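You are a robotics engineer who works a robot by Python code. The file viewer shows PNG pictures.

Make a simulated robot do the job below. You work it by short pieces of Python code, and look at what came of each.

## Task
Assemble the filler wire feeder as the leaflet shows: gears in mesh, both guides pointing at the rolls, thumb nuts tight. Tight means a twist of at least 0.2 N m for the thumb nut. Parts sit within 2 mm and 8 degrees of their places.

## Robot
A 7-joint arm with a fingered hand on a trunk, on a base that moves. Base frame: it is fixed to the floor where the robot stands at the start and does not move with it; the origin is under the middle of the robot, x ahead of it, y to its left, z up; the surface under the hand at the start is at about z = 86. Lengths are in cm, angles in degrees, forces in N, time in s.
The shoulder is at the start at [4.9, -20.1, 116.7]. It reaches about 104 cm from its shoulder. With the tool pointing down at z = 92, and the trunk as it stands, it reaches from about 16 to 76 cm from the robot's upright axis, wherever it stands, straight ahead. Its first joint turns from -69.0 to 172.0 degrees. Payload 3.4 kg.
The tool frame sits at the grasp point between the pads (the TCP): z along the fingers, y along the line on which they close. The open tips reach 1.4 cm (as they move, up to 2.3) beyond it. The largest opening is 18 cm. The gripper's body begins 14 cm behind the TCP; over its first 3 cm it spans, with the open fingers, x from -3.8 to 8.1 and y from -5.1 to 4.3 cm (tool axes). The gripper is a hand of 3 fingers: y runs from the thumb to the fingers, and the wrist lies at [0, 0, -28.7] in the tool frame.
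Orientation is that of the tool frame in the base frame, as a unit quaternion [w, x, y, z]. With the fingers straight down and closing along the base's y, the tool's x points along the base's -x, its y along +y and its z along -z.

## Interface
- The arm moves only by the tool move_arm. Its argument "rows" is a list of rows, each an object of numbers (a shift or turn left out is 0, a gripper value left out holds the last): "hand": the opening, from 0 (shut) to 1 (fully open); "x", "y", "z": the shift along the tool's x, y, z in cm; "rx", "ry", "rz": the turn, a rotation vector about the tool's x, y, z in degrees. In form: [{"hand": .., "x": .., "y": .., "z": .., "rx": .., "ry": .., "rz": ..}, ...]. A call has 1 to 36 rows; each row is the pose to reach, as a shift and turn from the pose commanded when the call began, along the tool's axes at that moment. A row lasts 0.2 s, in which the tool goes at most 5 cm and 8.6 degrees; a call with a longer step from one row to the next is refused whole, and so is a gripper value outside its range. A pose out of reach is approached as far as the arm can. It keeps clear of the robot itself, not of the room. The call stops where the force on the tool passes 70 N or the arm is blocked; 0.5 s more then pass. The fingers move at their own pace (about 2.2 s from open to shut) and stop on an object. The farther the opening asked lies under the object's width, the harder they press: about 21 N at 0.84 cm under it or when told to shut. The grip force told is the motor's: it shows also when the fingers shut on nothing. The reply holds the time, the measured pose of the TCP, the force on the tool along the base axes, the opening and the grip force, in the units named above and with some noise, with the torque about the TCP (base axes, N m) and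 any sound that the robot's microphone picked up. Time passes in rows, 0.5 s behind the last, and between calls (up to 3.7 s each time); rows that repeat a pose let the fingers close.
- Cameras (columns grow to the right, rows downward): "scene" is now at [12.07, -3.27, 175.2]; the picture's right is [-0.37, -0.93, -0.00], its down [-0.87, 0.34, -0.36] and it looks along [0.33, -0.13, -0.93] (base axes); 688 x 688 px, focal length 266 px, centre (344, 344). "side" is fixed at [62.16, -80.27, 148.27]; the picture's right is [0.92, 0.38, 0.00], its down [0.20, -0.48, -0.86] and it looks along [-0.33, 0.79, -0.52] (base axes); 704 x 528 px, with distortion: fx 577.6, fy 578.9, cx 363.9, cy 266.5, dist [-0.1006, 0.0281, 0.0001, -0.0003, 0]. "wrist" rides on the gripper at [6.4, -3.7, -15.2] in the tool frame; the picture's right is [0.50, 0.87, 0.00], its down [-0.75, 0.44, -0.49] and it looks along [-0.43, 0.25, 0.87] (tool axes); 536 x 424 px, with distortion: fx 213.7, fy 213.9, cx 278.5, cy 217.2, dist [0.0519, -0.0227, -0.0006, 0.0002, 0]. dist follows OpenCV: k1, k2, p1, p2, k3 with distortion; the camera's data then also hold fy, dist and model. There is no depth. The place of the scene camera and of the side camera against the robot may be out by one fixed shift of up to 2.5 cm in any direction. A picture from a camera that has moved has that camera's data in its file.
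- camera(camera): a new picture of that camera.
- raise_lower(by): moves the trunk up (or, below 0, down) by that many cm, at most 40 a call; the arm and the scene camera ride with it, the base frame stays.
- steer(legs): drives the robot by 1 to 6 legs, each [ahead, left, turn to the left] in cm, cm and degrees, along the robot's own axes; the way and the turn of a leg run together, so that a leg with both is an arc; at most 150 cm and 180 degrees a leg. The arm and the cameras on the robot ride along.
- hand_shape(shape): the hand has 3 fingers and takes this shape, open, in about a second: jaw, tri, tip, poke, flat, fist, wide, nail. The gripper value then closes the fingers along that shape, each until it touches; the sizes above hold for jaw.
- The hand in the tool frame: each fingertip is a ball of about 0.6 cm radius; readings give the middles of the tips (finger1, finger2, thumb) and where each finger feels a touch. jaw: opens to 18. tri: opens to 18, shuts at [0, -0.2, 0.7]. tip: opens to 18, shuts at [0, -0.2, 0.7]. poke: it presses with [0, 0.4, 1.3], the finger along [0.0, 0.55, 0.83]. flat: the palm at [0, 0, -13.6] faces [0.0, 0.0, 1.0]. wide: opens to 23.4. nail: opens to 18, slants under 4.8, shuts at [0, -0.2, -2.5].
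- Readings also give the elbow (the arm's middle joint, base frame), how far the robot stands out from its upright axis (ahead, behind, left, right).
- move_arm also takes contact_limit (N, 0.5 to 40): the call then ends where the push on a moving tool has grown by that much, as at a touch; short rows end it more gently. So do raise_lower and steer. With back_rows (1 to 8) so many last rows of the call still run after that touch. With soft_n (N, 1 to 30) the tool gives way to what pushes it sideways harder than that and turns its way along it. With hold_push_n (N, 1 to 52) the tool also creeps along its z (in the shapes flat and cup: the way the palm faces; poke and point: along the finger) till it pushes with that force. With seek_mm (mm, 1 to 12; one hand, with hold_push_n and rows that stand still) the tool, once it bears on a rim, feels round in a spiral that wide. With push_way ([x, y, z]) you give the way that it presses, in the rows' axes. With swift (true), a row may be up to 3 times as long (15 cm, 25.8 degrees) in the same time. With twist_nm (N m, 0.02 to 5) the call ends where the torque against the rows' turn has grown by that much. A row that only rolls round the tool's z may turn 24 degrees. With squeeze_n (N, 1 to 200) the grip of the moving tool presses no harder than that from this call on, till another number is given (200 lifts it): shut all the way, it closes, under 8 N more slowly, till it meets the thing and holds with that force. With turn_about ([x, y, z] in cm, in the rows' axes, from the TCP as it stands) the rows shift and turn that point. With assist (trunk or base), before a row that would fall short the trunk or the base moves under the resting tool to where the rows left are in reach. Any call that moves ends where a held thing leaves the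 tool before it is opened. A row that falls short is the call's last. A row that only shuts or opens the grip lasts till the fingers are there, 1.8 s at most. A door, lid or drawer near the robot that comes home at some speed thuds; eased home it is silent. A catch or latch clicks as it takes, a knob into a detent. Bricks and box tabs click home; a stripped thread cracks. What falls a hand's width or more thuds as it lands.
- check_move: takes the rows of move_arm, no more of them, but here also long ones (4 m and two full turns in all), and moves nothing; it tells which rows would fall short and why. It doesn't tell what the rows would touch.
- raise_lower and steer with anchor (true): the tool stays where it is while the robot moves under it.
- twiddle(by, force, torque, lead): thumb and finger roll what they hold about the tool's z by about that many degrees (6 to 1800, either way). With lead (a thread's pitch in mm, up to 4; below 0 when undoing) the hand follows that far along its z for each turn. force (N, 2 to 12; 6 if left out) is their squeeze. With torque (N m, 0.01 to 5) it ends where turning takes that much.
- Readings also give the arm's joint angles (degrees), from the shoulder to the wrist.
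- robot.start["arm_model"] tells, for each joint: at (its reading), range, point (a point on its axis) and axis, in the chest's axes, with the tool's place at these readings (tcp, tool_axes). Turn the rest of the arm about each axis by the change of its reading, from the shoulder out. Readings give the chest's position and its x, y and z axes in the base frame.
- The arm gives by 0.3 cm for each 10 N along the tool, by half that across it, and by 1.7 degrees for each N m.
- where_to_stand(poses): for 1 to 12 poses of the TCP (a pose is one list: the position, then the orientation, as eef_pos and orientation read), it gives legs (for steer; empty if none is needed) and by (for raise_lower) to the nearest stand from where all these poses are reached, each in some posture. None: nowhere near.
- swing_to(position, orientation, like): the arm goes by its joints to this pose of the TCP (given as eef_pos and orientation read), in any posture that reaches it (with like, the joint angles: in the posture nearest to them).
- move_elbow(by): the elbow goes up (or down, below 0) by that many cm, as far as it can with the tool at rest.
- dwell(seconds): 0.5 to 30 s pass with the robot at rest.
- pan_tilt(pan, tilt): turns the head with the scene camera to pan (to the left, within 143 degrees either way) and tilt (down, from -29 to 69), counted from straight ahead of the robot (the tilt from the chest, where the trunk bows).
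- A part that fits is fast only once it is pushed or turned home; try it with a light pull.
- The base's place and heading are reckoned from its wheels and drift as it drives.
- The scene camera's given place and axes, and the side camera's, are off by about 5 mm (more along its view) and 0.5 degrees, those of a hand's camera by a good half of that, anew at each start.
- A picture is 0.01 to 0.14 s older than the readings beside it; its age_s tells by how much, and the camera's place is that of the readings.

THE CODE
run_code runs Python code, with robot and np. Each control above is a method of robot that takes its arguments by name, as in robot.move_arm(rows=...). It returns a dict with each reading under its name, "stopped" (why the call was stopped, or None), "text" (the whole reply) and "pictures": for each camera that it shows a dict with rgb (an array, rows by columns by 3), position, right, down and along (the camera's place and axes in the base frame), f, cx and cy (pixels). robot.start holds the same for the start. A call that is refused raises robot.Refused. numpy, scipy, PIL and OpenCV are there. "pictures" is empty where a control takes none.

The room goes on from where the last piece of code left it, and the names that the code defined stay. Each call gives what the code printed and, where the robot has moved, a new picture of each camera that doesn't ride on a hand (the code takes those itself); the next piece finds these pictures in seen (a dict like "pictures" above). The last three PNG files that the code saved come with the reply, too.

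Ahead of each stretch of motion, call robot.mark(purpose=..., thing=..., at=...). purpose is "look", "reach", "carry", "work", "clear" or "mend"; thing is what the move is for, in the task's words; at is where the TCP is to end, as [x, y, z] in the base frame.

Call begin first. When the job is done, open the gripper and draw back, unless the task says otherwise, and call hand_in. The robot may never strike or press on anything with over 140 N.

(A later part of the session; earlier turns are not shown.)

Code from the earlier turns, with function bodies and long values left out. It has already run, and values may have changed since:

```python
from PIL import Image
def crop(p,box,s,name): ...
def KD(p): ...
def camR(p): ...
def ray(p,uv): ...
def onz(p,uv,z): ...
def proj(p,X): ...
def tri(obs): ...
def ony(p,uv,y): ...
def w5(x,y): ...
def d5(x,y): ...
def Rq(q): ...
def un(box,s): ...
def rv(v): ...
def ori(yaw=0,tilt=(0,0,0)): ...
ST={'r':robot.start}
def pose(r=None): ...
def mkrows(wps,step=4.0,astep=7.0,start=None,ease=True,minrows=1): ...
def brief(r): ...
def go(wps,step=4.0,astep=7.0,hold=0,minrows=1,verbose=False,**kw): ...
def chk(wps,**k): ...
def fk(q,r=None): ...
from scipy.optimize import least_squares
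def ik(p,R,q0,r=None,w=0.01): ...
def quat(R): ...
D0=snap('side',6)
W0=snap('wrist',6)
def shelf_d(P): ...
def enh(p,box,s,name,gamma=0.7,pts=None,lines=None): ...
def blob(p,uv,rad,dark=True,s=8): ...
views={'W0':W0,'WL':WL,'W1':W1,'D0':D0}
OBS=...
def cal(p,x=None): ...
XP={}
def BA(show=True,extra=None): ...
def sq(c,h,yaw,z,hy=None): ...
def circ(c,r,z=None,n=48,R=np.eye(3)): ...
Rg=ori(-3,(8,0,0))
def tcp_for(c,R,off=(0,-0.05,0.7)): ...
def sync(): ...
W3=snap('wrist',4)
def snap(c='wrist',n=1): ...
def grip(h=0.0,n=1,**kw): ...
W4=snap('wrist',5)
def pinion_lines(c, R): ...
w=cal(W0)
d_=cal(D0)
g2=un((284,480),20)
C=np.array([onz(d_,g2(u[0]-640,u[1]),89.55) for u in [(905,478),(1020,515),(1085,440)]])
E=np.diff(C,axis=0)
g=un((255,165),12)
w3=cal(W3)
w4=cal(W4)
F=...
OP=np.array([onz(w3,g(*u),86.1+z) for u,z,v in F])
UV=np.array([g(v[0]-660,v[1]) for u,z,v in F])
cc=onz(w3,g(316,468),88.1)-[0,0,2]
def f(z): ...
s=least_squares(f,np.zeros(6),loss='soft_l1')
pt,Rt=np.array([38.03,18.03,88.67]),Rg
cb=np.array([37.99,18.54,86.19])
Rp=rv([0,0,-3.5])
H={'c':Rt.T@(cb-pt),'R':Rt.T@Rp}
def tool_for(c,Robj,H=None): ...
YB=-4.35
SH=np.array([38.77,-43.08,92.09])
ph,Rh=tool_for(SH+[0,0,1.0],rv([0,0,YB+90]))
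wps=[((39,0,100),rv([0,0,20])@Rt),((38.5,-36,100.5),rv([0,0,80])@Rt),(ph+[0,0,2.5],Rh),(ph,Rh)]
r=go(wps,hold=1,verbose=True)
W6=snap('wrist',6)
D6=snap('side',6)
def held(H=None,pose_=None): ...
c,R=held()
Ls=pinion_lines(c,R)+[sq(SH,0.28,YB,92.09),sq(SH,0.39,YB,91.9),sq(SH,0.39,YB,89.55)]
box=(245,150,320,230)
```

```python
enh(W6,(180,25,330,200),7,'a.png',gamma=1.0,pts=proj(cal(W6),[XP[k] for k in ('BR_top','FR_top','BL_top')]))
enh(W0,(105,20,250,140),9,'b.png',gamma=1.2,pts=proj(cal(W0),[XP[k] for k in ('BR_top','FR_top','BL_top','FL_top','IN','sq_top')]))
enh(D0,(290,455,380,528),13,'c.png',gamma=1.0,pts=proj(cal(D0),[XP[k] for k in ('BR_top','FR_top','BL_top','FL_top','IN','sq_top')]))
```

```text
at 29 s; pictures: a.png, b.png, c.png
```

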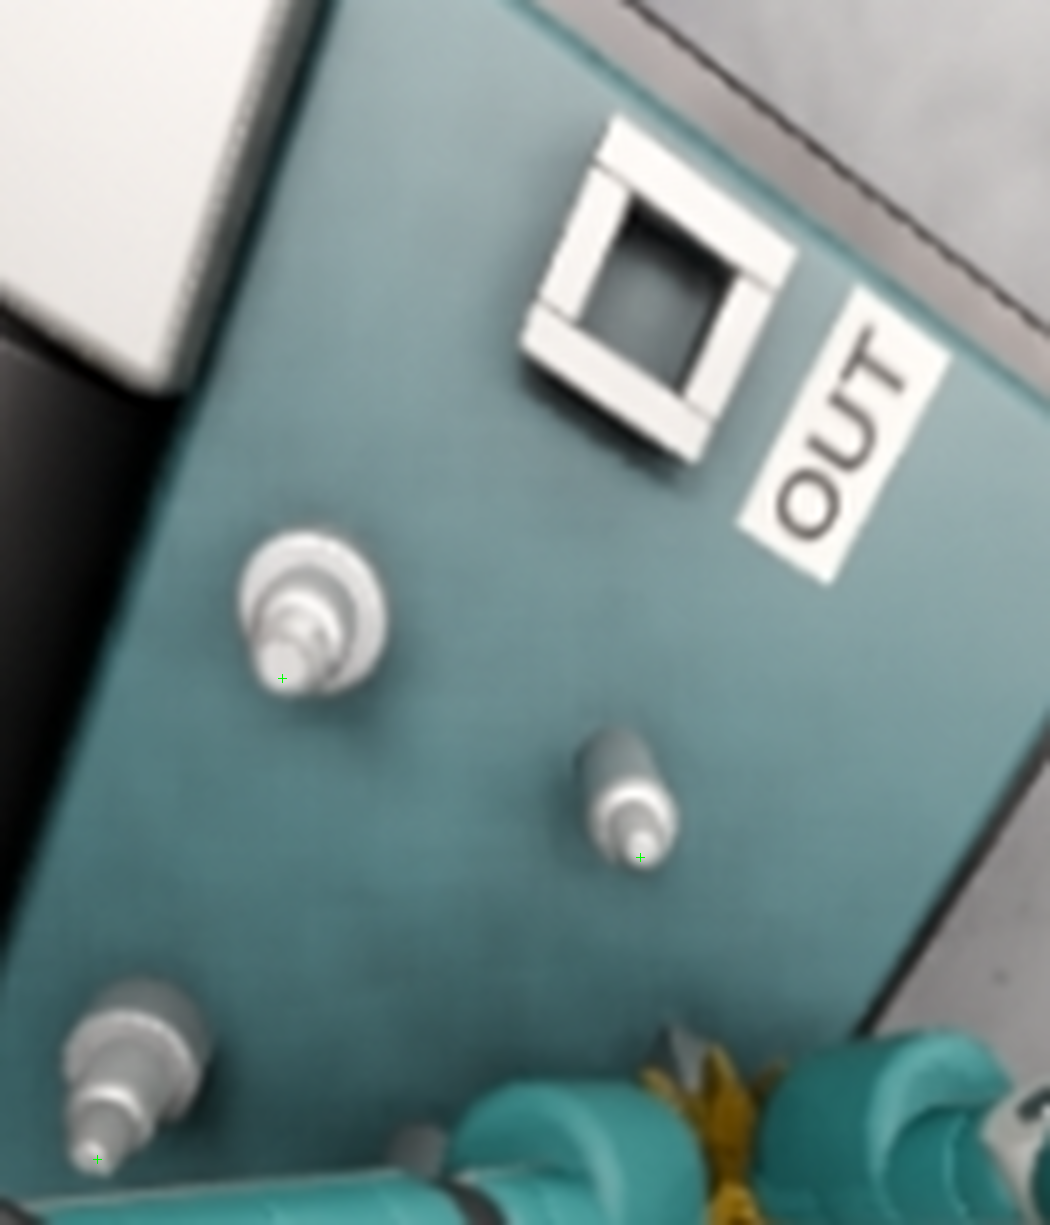

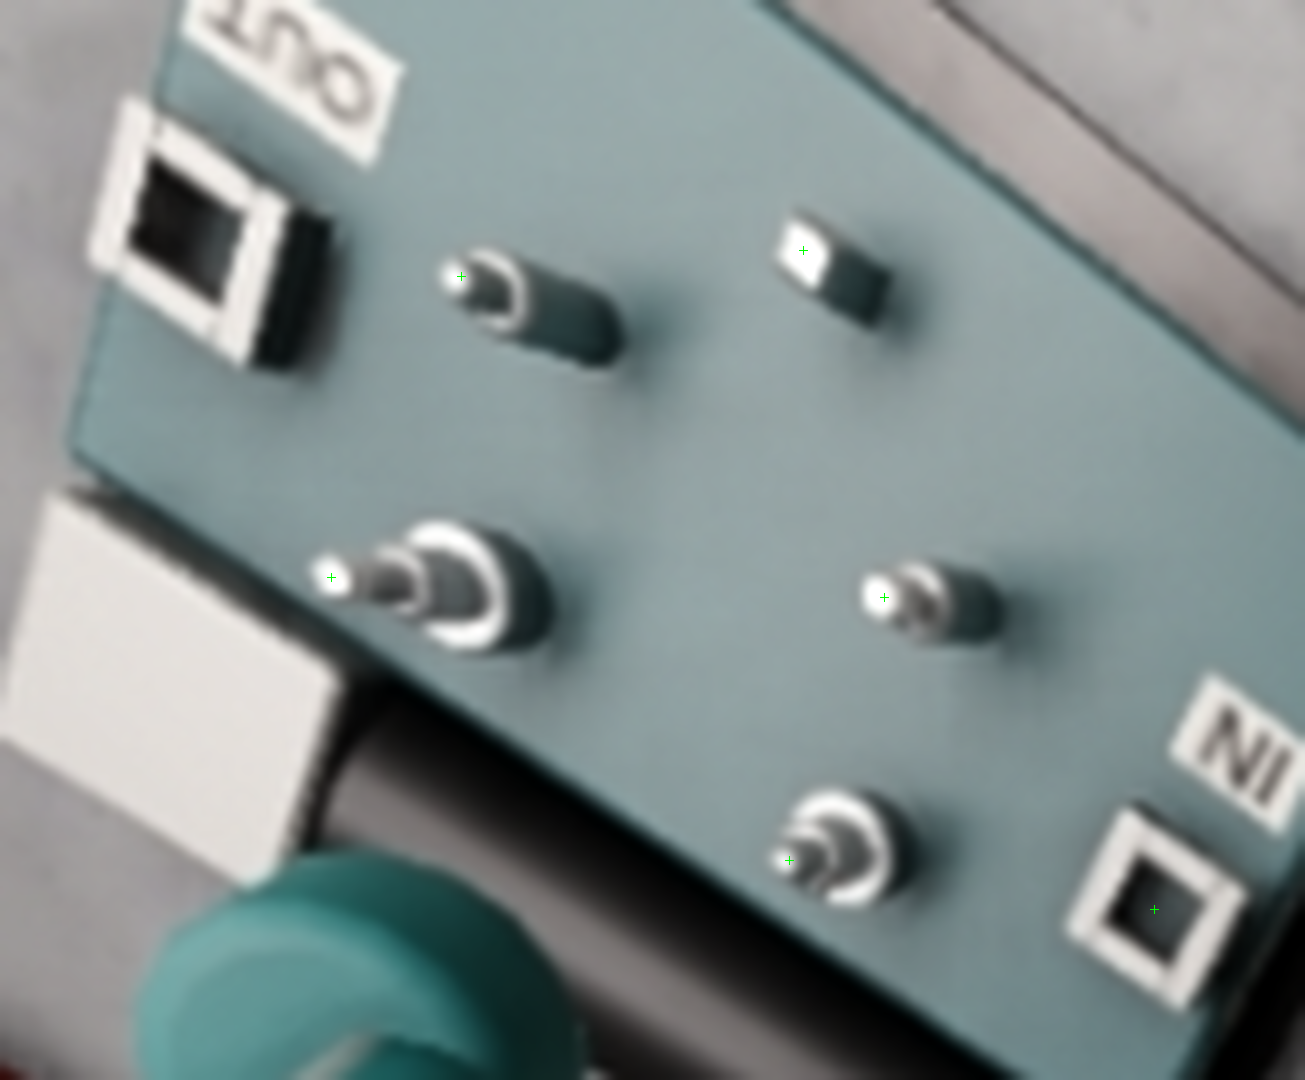

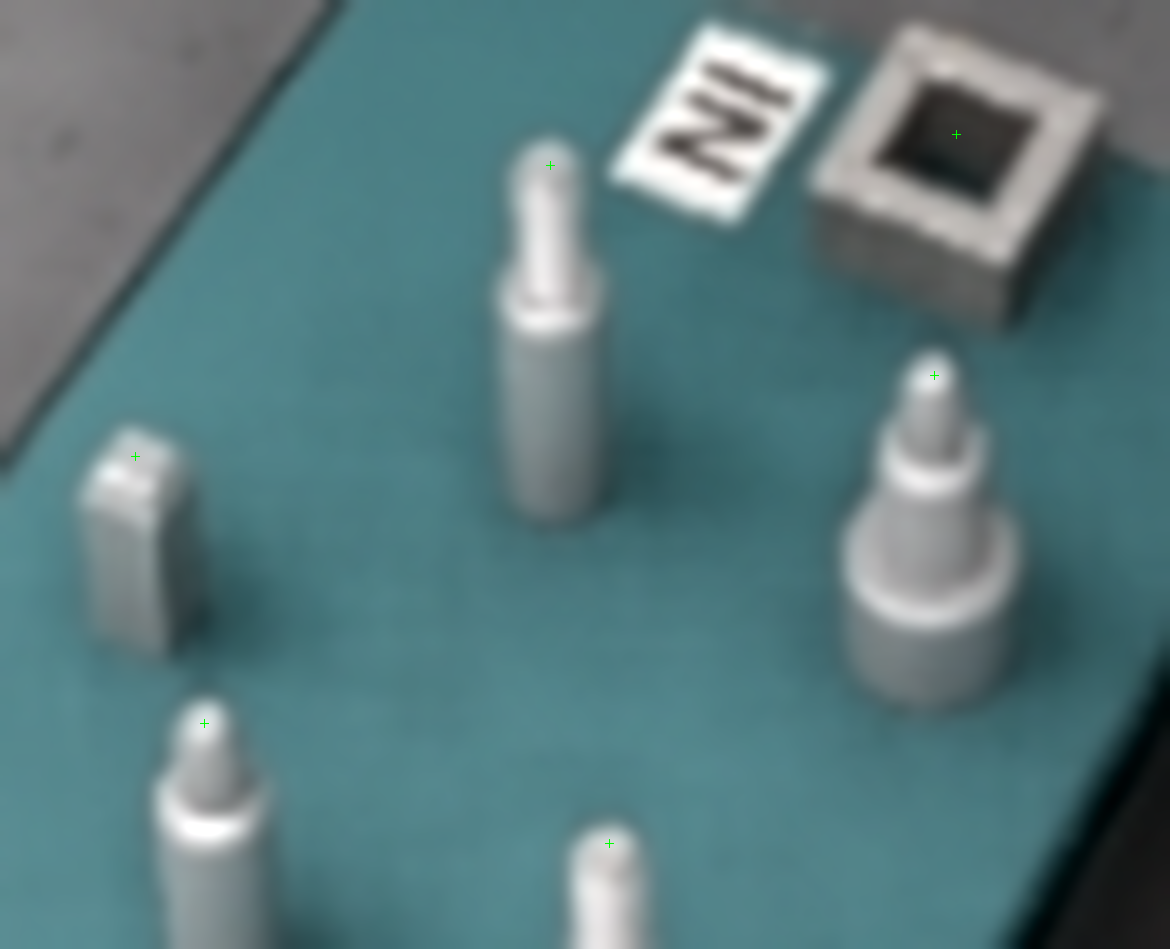

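```python
views['W6']=W6
a=un((180,25),7);b=un((105,20),9);c=un((290,455),13)
RB=rv([0,0,YB])
def addsq(v,name,ctr,z,us):
    for u in us:
        x=RB.T@(onz(cal(views[v]),u,z)-np.r_[ctr,z]); OBS.append((v,name+('p' if x[0]>0 else 'm')+('p' if x[1]>0 else 'm'),u))
OBS+=[('W6','BR_top',a(283,667)),('W6','FR_top',a(641,849)),('W6','BL_top',a(92,1155)),('W6','BRc',a(313,610)),('W6','FRs',a(633,823)),('W6','BLc',a(130,1066)),
('W0','BRc',b(450,585)),('W0','FRs',b(488,290)),('W0','BLc',b(838,848)),('D0','BLc',c(930,552)),('D0','FRs',c(211,800)),('D0','FLs',c(550,293)),('W0','FLs',b(917,602))]
addsq('W6','OUT',(42.75,-50.6),91,[a(618,113),a(799,251),a(698,465),a(519,342)])
addsq('W0','OUT',(42.75,-50.6),91,[b(131,95),b(293,205),b(243,368),b(85,255)])
addsq('W0','IN',(43.86,-36.04),91,[b(1132,805),b(1249,892),b(1181,1012),b(1066,930)])
addsq('D0','IN',(43.86,-36.04),91,[c(913,22),c(1108,97),c(1003,268),c(808,188)])
ol=onz(cal(W6),a(845,437),89.6)[:2]; il=onz(cal(D0),c(720,122),89.6)[:2]
addsq('W6','OL',ol,89.6,[a(859,285),a(953,356),a(830,586),a(736,523)]);addsq('W0','OL',ol,89.6,[b(404,66),b(372,167),b(182,28)])
addsq('D0','IL',il,89.6,[c(708,20),c(832,68),c(731,226),c(607,176)]);addsq('W0','IL',il,89.6,[b(1212,674),b(1168,750),b(1280,835)])
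for k in ('h1','h2','h3','h4'):
    u=proj(cal(W6),XP[k])[0]
    if u[0]>5: OBS.append(('W6',k,blob(W6,u,4)))
u=proj(cal(W6),XP['gear1'])[0]; OBS.append(('W6','gear1',(226/2.5,877/2.5)))
BA()
```

```text
wrist [-0.12 -0.05  0.09 -0.05 -0.18 -0.19] sd [0.07 0.12 0.14 0.13 0.1  0.1 ] side [-0.17 -0.61 -0.37 -0.24  0.2  -0.27] rms 0.15457460816191734
BL_bot [ 45.67 -40.67  89.9 ]
BL_top [ 45.63 -40.61  93.73]
BLc [ 45.66 -40.69  91.33]
BR_top [ 45.22 -46.57  94.57]
BRc [ 45.24 -46.64  91.3 ]
FL_bot [ 41.78 -40.42  90.05]
FL_top [ 41.76 -40.33  94.41]
FLs [ 41.78 -40.38  92.71]
FR_top [ 41.32 -46.29  93.69]
FRs [ 41.36 -46.36  92.79]
ILmm [ 40.68 -36.86  89.84]
ILpm [ 42.01 -37.01  89.9 ]
ILpp [ 42.18 -34.95  90.01]
IN [ 43.98 -36.12  91.18]
INmm [ 42.85 -37.05  90.91]
INmp [ 43.03 -34.94  91.06]
INpm [ 44.97 -37.25  91.  ]
INpp [ 45.16 -35.14  91.17]
OLmp [ 39.79 -49.3   89.88]
OLpm [ 40.91 -52.01  89.87]
OLpp [ 41.13 -49.4   89.9 ]
OUTmm [ 41.83 -51.84  90.97]
OUTmp [ 41.95 -49.71  90.96]
OUTpm [ 43.94 -51.97  91.09]
OUTpp [ 44.13 -49.86  91.06]
blueN [34.    5.56 88.36]
blueT [36.69  6.59 89.87]
brassN [37.19 12.29 88.02]
brassT [34.68 13.7  89.35]
corner_BL [ 47.99 -34.97  89.84]
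corner_FL [ 37.42 -34.11  89.61]
gear1 [53.63 -1.8  87.71]
gear2 [53.26  9.13 87.73]
h1 [ 57.83 -15.88  87.77]
h2 [ 61.44 -14.46  87.15]
h3 [ 63.47 -20.11  86.75]
h4 [ 59.89 -21.49  87.35]
hold [40.    3.87 87.41]
nut1 [39.2  -7.78 88.43]
nut2 [39.57 -2.66 88.5 ]
pin [38.22 18.03 88.02]
red1 [ 46.63 -11.91  87.73]
red2 [46.72  2.37 87.69]
roll_in [46.26 -4.07 87.67]
roll_out [ 44.13 -21.64  87.4 ]
screw [ 51.36 -34.94  87.  ]
sq_top [ 38.9  -43.15  92.24]
at 29 s; pictures: none, as the robot has not moved
```

```python
def extra(cw,X):
    e=[]
    def lev(ns,sd):
        z=np.array([X[n][2] for n in ns if n in X]); e.extend((z-z.mean())/sd)
    lev(['ILmm','ILpm','ILpp','OLmp','OLpm','OLpp'],0.02);lev([a+b for a in('IN','OUT') for b in ('mm','mp','pm','pp')],0.02)
    lev(['gear1','gear2'],0.02);lev(['red1','red2','roll_in'],0.03);lev(['nut1','nut2'],0.03);lev(['BLc','BRc'],0.03);lev(['FL_top','BR_top'],0.04);lev(['FR_top','BL_top'],0.04)
    for t,b in (('BL_top','BLc'),('BR_top','BRc'),('FR_top','FRs'),('FL_top','FLs'),('FL_top','FL_bot')): e.extend((X[t]-X[b])[:2]/0.03)
    e.append((X['pin'][2]-2.0-(X['roll_out'][2]-1.2))/0.1)
    return e
BA(show=False,extra=extra)
print({k:XP[k].round(2).tolist() for k in ['sq_top','FL_top','FR_top','BL_top','BR_top','BLc','FRs','INmm','OUTmm','ILmm','pin','roll_out','red1','gear1','nut1']})
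w6=cal(W6);d6=cal(D6);gw=un((245,150),9);gd=un((265,425),9)
c,R=held()
def tooth(k,z,r=1.74): return [r*np.cos(np.radians(30*k)),r*np.sin(np.radians(30*k)),z]
cand=np.array([[sx*.41,sy*.41,2] for sx in(1,-1) for sy in (1,-1)]+[[sx*.7,sy*.7,2] for sx in(1,-1) for sy in (1,-1)]+[tooth(k,0) for k in range(12)]+[tooth(k,1) for k in range(12)])
def near(p,u,idx,sh=(0,0)):
    U=proj(p,c+cand[idx]@R.T)+sh; return idx[np.argmin(np.linalg.norm(U-u,axis=1))]
I=np.arange(len(cand)); ob=[]
for u in [(357,442),(433,476),(388,540),(313,510)]: ob.append((w6,gw(*u),near(w6,gw(*u),I[:4],(3,1.3))))
for u in [(349,393),(408,574)]: ob.append((w6,gw(*u),near(w6,gw(*u),I[4:8],(3,1.3))))
for u in [(333,216),(241,250),(422,238)]: ob.append((w6,gw(*u),near(w6,gw(*u),I[8:20])))
ob.append((w6,gw(495,493),near(w6,gw(495,493),I[20:])))
for u in [(280,388),(340,408),(312,450),(250,420)]: ob.append((d6,gd(*u),near(d6,gd(*u),I[:4],(-2,0))))
for u in [(306,630),(236,624),(375,614)]: ob.append((d6,gd(*u),near(d6,gd(*u),I[8:20])))
def f(z): return np.concatenate([proj(p,c+z[:3]+rv(z[3:])@R@cand[i])[0]-u for p,u,i in ob])/0.5
s=least_squares(f,np.zeros(6),loss='soft_l1'); print(s.x,np.sqrt(np.diag(np.linalg.inv(s.jac.T@s.jac))));print((s.fun*.5).reshape(-1,2).round(1).tolist())
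c2,R2=c+s.x[:3],rv(s.x[3:])@R; print(c2,R2[:,2],np.degrees(np.arctan2(R2[1,0],R2[0,0])))
SH=XP['sq_top'].copy(); ZD=XP['ILmm'][2]-0.03
Ls=pinion_lines(c2,R2)+[sq(SH,0.28,YB,SH[2]),sq(SH,0.39,YB,ZD)]
Image.fromarray(np.hstack([enh(D6,(265,435,345,515),9,None,lines=[proj(d6,l) for l in Ls]),enh(W6,(245,150,320,230),9,None,lines=[proj(w6,l) for l in Ls])])).save('c.png')
```

```text
wrist [-0.13 -0.05  0.06 -0.09 -0.15 -0.2 ] sd [0.07 0.12 0.14 0.13 0.09 0.1 ] side [-0.07 -0.57 -0.45 -0.18  0.14 -0.22] rms 0.18281969493189718
{'sq_top': [38.9, -43.15, 92.27], 'FL_top': [41.79, -40.37, 94.53], 'FR_top': [41.34, -46.3, 93.75], 'BL_top': [45.64, -40.62, 93.77], 'BR_top': [45.22, -46.57, 94.58], 'BLc': [45.66, -40.66, 91.34], 'FRs': [41.35, -46.34, 92.8], 'INmm': [42.86, -37.07, 91.05], 'OUTmm': [41.84, -51.81, 91.05], 'ILmm': [40.69, -36.86, 89.93], 'pin': [38.19, 17.98, 88.17], 'roll_out': [44.13, -21.62, 87.42], 'red1': [46.62, -11.89, 87.76], 'gear1': [53.61, -1.79, 87.78], 'nut1': [39.2, -7.83, 88.56]}
[ 0.03  0.02  0.07 -1.65 -4.76  0.96] [0.05 0.05 0.12 1.48 1.27 1.07]
[[0.1, -0.3], [0.0, -0.5], [-0.2, -0.0], [-0.2, 0.1], [-0.2, 1.0], [-1.3, -0.1], [-0.0, 0.3], [0.0, -0.2], [0.0, -0.4], [0.3, 0.3], [0.2, -0.4], [-0.5, -0.4], [-1.2, -0.0], [-0.3, 1.1], [-0.1, 0.3], [0.2, -0.1], [-0.1, -0.2]]
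[ 38.73 -42.91  93.11] [-0.08  0.03  1.  ] 86.01681422510615
at 29 s; pictures: c.png
```

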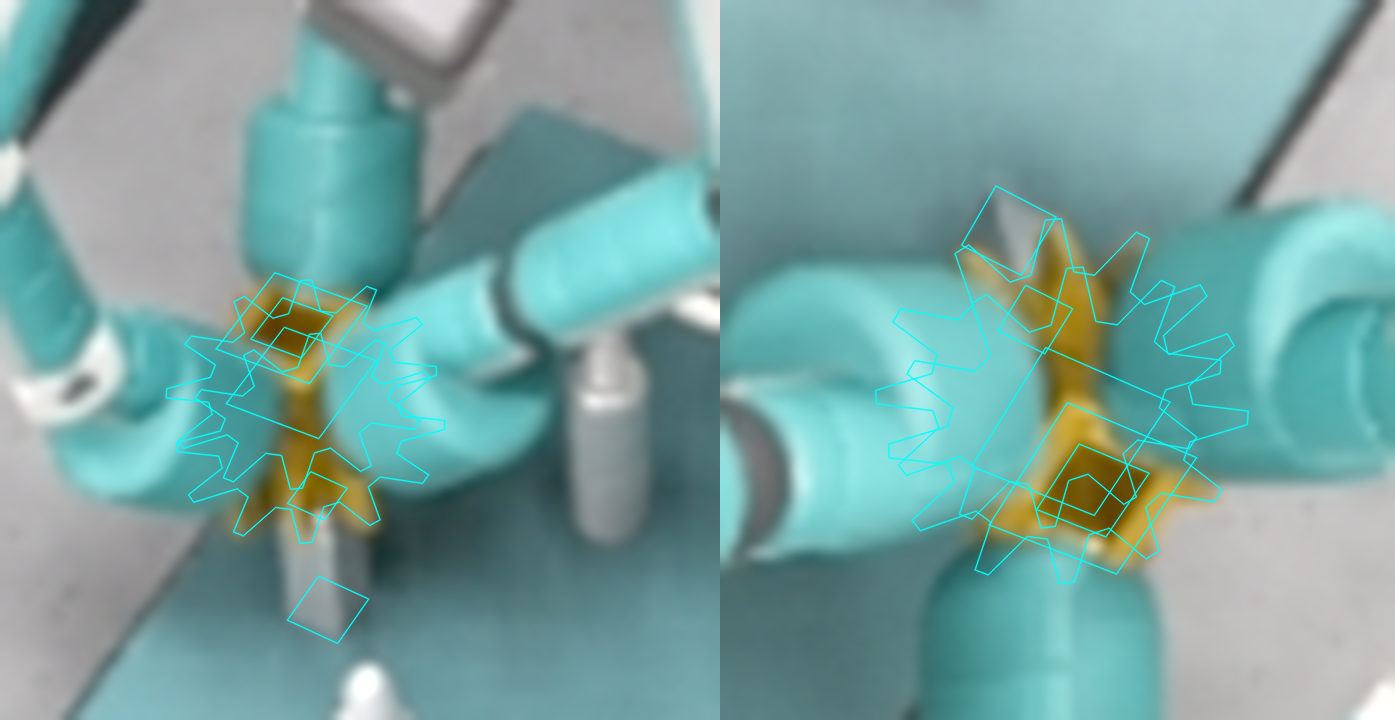

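```python
def set_held(c,R):
    p,Rt=ST['cmd']; H['c']=Rt.T@(c-p); H['R']=Rt.T@R
set_held(c2,R2)
Ro=rv([0,0,YB+90]); ZD=89.9
p1,R1=tool_for(SH+[0,0,0.35],Ro); p2,_=tool_for(np.r_[SH[:2],ZD-0.15],Ro)
robot.mark(purpose="carry",thing="brass pinion gear",at=p2.round(1).tolist())
r=go([(p1,R1)],step=0.5,astep=3)
r=go([(p2,R1)],step=0.3,contact_limit=4,verbose=True)
print('bottom z',held()[0])
W7=snap('wrist',4);D7=snap('side',4)
c,R=held();Ls=pinion_lines(c,R)
Image.fromarray(np.hstack([enh(D7,(265,445,345,525),9,None),enh(W7,(245,150,320,230),9,None)])).save('c.png')
```

```text
t 30.2 pos [ 39.47 -43.14  95.07] err [-0.18  0.23  0.05] angerr [-0.    0.04  0.08] F [-0.4, 0.2, -0.4] M [0.0, 0.01, 0.0] open 1.17 grip 11.9 stopped None
t 31.5 pos [ 39.55 -43.38  94.86] err [-0.1  -0.01  2.71] angerr [-0.    0.04  0.08] F [-0.3, -0.5, 0.5] M [0.02, 0.01, -0.02] open 1.06 grip 12.0 stopped stopped in row 4: the force on the tool changed by as much as was asked; the commanded pose now lies on the row's line, as far along as the tool got
time_s: 31.5
eef_pos: [39.55, -43.38, 94.86]
orientation: [-0.07, -0.677, 0.727, 0.089]
contact_force: [-0.3, -0.5, 0.5]
moment: [0.02, 0.01, -0.02]
opening: 1.06
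finger_force: 12.0
shape: tip
fingertips: [[1.01, 0.67, 0.74], [-1.08, 0.77, 0.7], [0.0, -0.59, 0.66]]
touch: [[0.66, 0.67, 0.68], [-0.79, 0.72, 0.69], [-0.02, -0.05, 0.73]]
joint angles: [74.9, 77.7, -93.2, 114.4, 88.6, -84.1, -139.3]
elbow: [12.81, -57.02, 133.85]
joints allow a turn about the tool's z of: [310.0, -30.0]
trunk travel left (down, up): [-47.7, 6.6]
robot x, y, heading: [0.23, -0.25, 0.2]
stands out: [51.6, 25.5, 23.8, 65.0]
chest position: [0.38, -0.64, 136.98]
chest axes: [[1.0, 0.0001, -0.0042], [0.0, 1.0, 0.0055], [0.0042, -0.0055, 1.0]]
head pan, tilt: [-21.5, 68.8]
stopped in row 4: the force on the tool changed by as much as was asked; the commanded pose now lies on the row's line, as far along as the tool got
bottom z [ 38.8  -43.16  92.46]
at 32 s; pictures: scene, side, c.png
```

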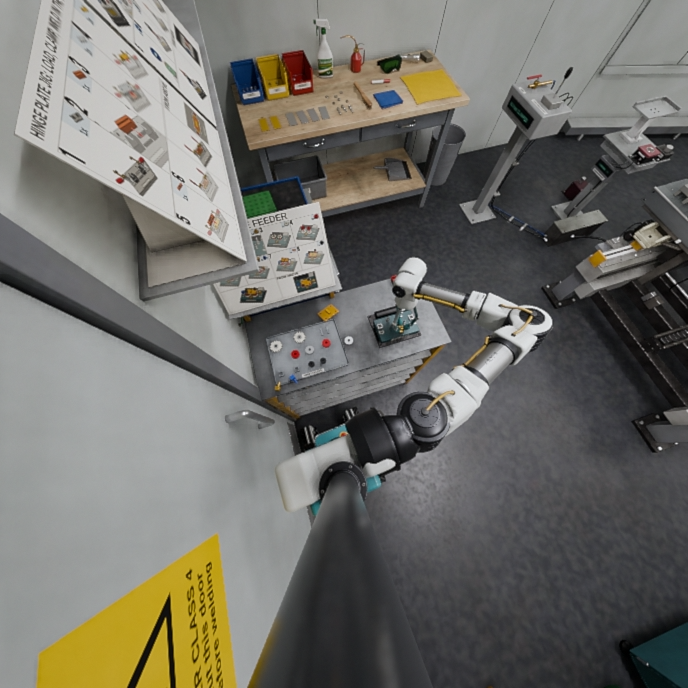

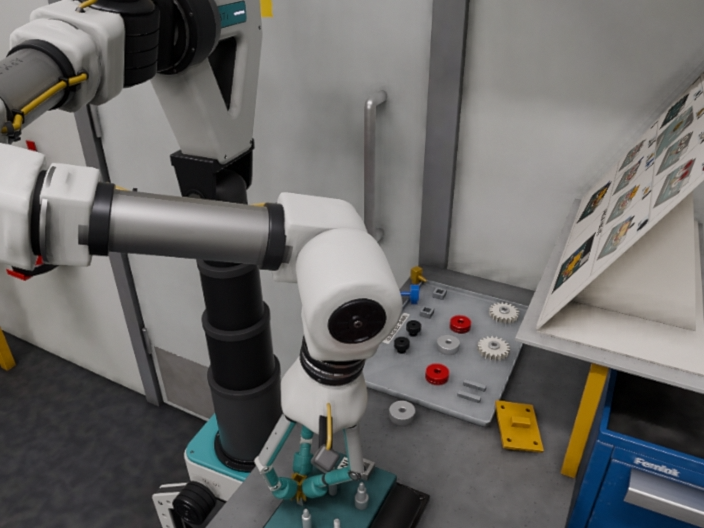

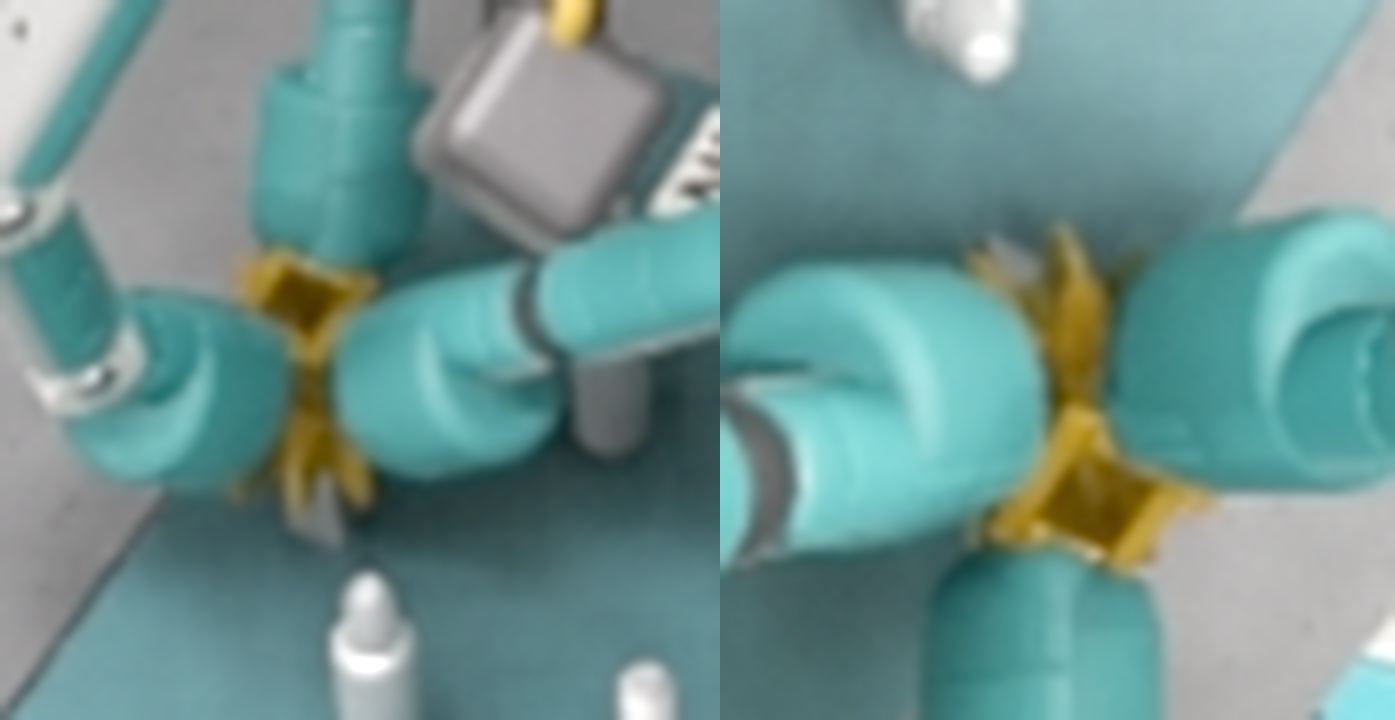

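```python
def fitpin(Wp,Dp,wb,db,wfe,dfe,c,R):
    w_=cal(Wp);d_=cal(Dp);ob=[]
    for p,g,fe in ((w_,wb,wfe),(d_,db,dfe)):
        for idx,us in fe:
            for u in us:
                u=np.array(g(*u)); U=proj(p,c+cand[idx]@R.T); ob.append((p,u,idx[np.argmin(np.linalg.norm(U-u,axis=1))]))
    def f(z): return np.concatenate([proj(p,c+z[:3]+rv(z[3:])@R@cand[i])[0]-u for p,u,i in ob])/0.5
    s=least_squares(f,np.zeros(6),loss='soft_l1'); print(s.x,np.sqrt(np.diag(np.linalg.inv(s.jac.T@s.jac))));print((s.fun*.5).reshape(-1,2).round(1).tolist())
    c2,R2=c+s.x[:3],rv(s.x[3:])@R; print(c2,R2[:,2],np.degrees(np.arctan2(R2[1,0],R2[0,0]))); return c2,R2
gw=lambda x,y:un((245,150),9)(x-720,y); gd=un((265,445),9)
c,R=held()
c2,R2=fitpin(W7,D7,gw,gd,[(I[:4],[(1082,452),(1155,488),(1112,548),(1036,517)]),(I[4:8],[(1075,404),(1135,577)]),(I[8:20],[(1063,226),(972,256),(1146,254)]),(I[20:],[(1215,500)])],
 [(I[:4],[(288,265),(343,290),(315,330),(256,298)]),(I[8:20],[(299,514),(236,497),(364,505)])],c,R)
Ls=pinion_lines(c2,R2)+[sq(SH,0.28,YB,SH[2]),sq(SH,0.39,YB,ZD),circ(XP['FR_top'],0.2),circ(XP['BR_top'],0.25)]
Image.fromarray(np.hstack([enh(D7,(265,445,345,525),9,None,lines=[proj(cal(D7),l) for l in Ls]),enh(W7,(245,150,320,230),9,None,lines=[proj(cal(W7),l) for l in Ls])])).save('c.png')
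print(SH)
```

```text
[-0.01 -0.03 -0.14 -0.96 -0.72 -1.25] [0.07 0.07 0.13 1.75 1.32 1.15]
[[0.1, -0.1], [0.2, -0.5], [-0.5, 0.2], [-0.1, 0.3], [-0.1, 1.1], [-2.1, 0.7], [-0.1, 0.1], [-0.3, -0.2], [0.5, -1.0], [0.3, 0.6], [0.0, 0.1], [-0.1, 0.0], [-0.9, 0.6], [-0.4, 1.4], [0.0, 0.1], [-0.4, 0.4], [0.5, -0.8]]
[ 38.78 -43.19  92.31] [-0.01  0.02  1.  ] 84.47139936699601
[ 38.9  -43.15  92.27]
at 32 s; pictures: c.png
```

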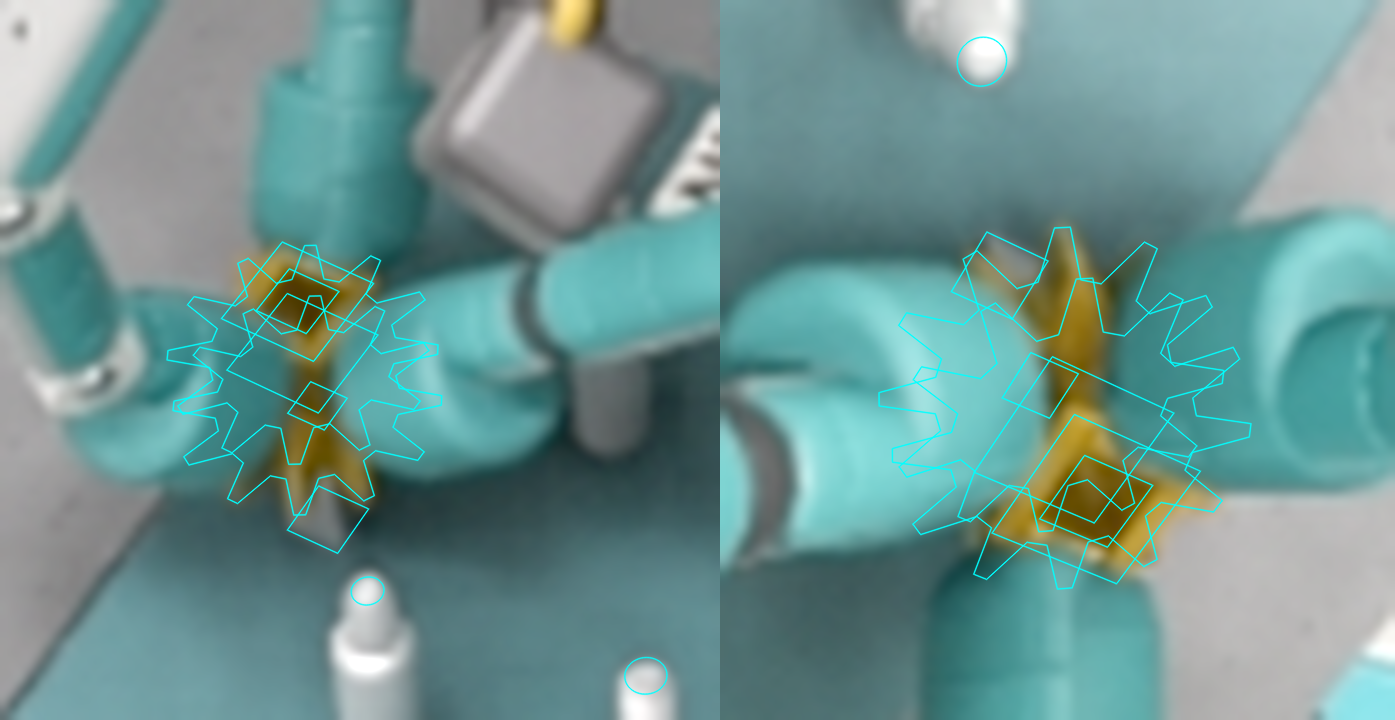

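```python
ST['cmd']=(pose()[0],R1); set_held(c2,R2)
Ro=rv([0,0,YB+90]); Ro=rv([0.5,0.3,0])@rv([0,0,YB+90-84.47])@R2
p1,R1=tool_for(SH+[0.02,0,0.1],Ro); p2,_=tool_for(np.r_[SH[:2]+[0.02,0],ZD-0.15],Ro)
r=go([(p1,R1)],step=0.5,astep=3)
r=go([(p2,R1)],step=0.25,contact_limit=4,verbose=True)
print('bottom z',held()[0])
W7=snap('wrist',4);D7=snap('side',4)
Image.fromarray(np.hstack([enh(D7,(265,445,345,525),9,None),enh(W7,(245,150,320,230),9,None)])).save('c.png')
```

```text
t 32.4 pos [ 39.44 -43.23  94.78] err [-0.27  0.11 -0.13] angerr [-0.22  0.2  -0.14] F [-0.6, 0.0, -1.0] M [0.06, 0.01, 0.02] open 1.12 grip 11.8 stopped None
t 35.6 pos [ 39.66 -43.18  92.47] err [-0.05  0.16  0.18] angerr [-0.31  0.3  -0.22] F [-0.8, 0.1, 0.2] M [-0.02, -0.01, 0.01] open 1.15 grip 11.9 stopped stopped in row 12: the force on the tool changed by as much as was asked; the commanded pose now lies on the row's line, as far along as the tool got
time_s: 35.6
eef_pos: [39.66, -43.18, 92.47]
orientation: [-0.073, -0.682, 0.721, 0.093]
contact_force: [-0.8, 0.1, 0.2]
moment: [-0.02, -0.01, 0.01]
opening: 1.15
finger_force: 11.9
shape: tip
fingertips: [[1.11, 0.69, 0.73], [-1.08, 0.77, 0.7], [-0.02, -0.64, 0.45]]
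touch: [[0.77, 0.68, 0.65], [-0.75, 0.74, 0.68], [0.15, -0.04, 0.65]]
joint angles: [72.7, 76.0, -93.8, 112.3, 87.4, -82.1, -140.6]
elbow: [13.77, -56.6, 133.16]
joints allow a turn about the tool's z of: [310.0, -30.0]
trunk travel left (down, up): [-47.7, 6.6]
robot x, y, heading: [0.24, -0.25, 0.2]
stands out: [52.0, 25.6, 23.8, 64.7]
chest position: [0.38, -0.69, 136.98]
chest axes: [[1.0, 0.0, -0.0041], [0.0, 1.0, 0.0058], [0.0041, -0.0058, 1.0]]
head pan, tilt: [-21.5, 68.8]
stopped in row 12: the force on the tool changed by as much as was asked; the commanded pose now lies on the row's line, as far along as the tool got
bottom z [ 38.86 -43.    89.93]
at 36 s; pictures: scene, side, c.png
```

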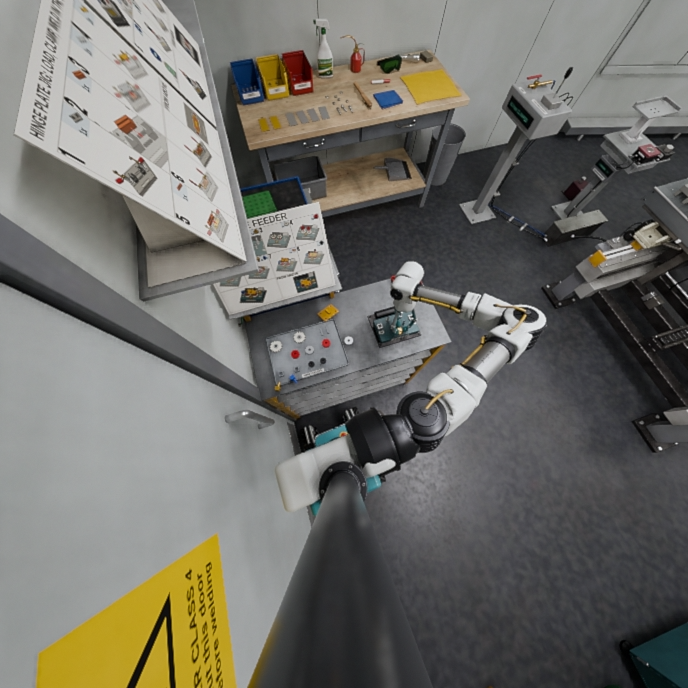

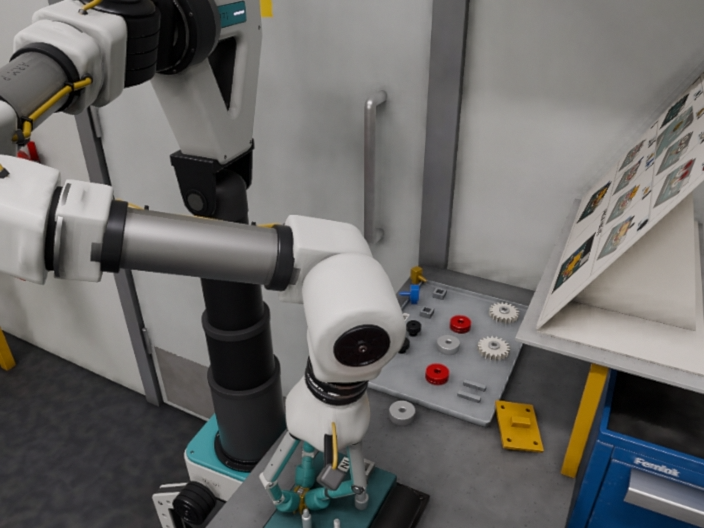

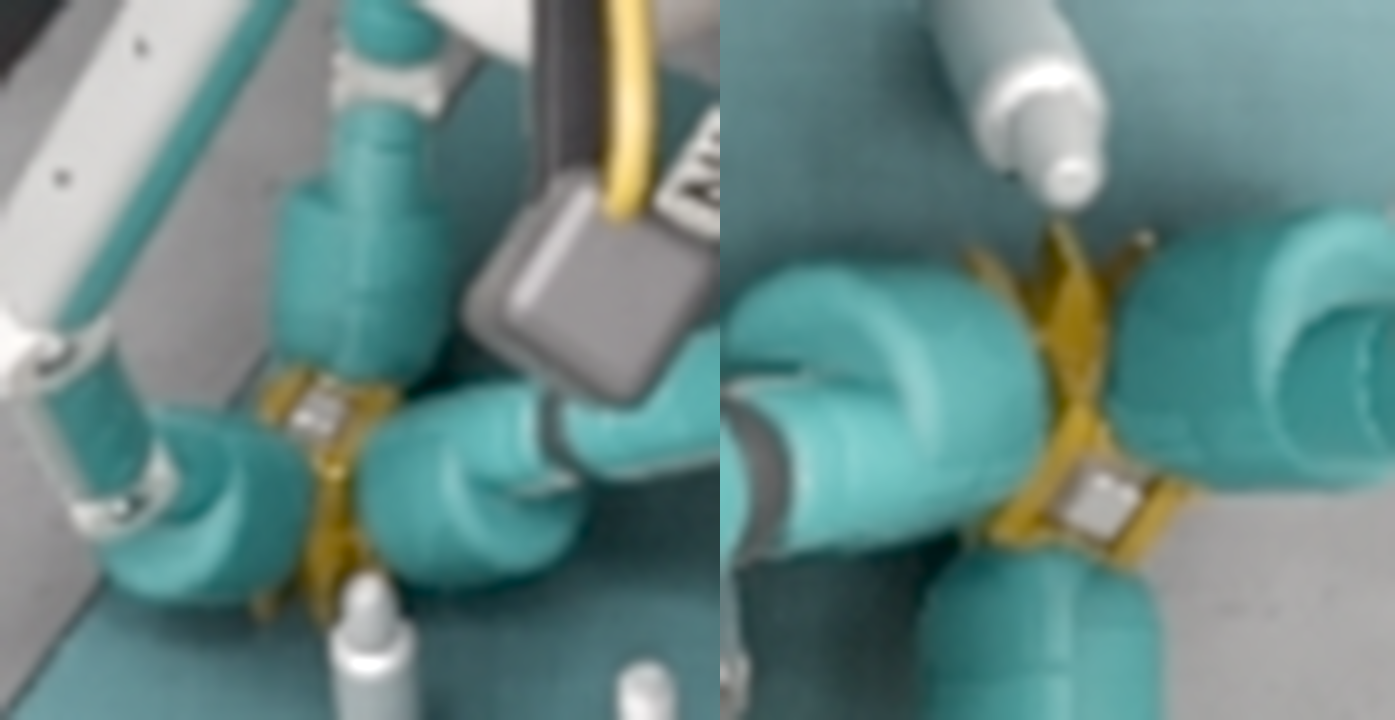

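```python
p,R=pose(); ST['cmd']=(p,R1)
robot.mark(purpose="clear",thing="brass pinion gear",at=(p+[0,0,5.5]).round(1).tolist())
r=grip(0.15,1)
r=go([(p+[0,0,2.5],R1,0.15),(p+[-0.3,0.5,5.5],ori(75,(0,7,0)),0.38)],step=1.5,hold=1)
W8=snap('wrist',6);D8=snap('side',6)
crop(W8,(0,0,536,424),2.5,'a.png')
u=proj(cal(W8),SH-[0,0,1])[0].astype(int)
Ls=pinion_lines(np.r_[SH[:2],ZD],rv([0,0,YB]))
bw=(u[0]-30,u[1]-30,u[0]+30,u[1]+30);bd=(275,470,335,528)
Image.fromarray(np.vstack([np.hstack([enh(W8,bw,11,None),enh(W8,bw,11,None,lines=[proj(cal(W8),l) for l in Ls])]),np.hstack([enh(D8,bd,11,None),enh(D8,bd,11,None,lines=[proj(cal(D8),l) for l in Ls])])])).save('b.png')
```

```text
t 37.1 pos [ 39.55 -43.53  92.41] err [-0.11 -0.35 -0.06] angerr [-0.4   0.21 -0.29] F [-0.5, -0.3, 0.0] M [-0.03, -0.01, 0.01] open 2.87 grip 0.0 stopped None
[[1.78, 1.07, 0.71], [-1.7, 0.93, 0.65], [0.01, -2.02, 0.75]] []
t 39.0 pos [ 39.29 -42.84  97.92] err [-0.07 -0.16 -0.05] angerr [-0.21  0.22 -0.21] F [0.6, -0.6, -0.2] M [0.0, 0.02, 0.01] open 6.85 grip 0.1 stopped None
at 39 s; pictures: scene, side, a.png, b.png
```

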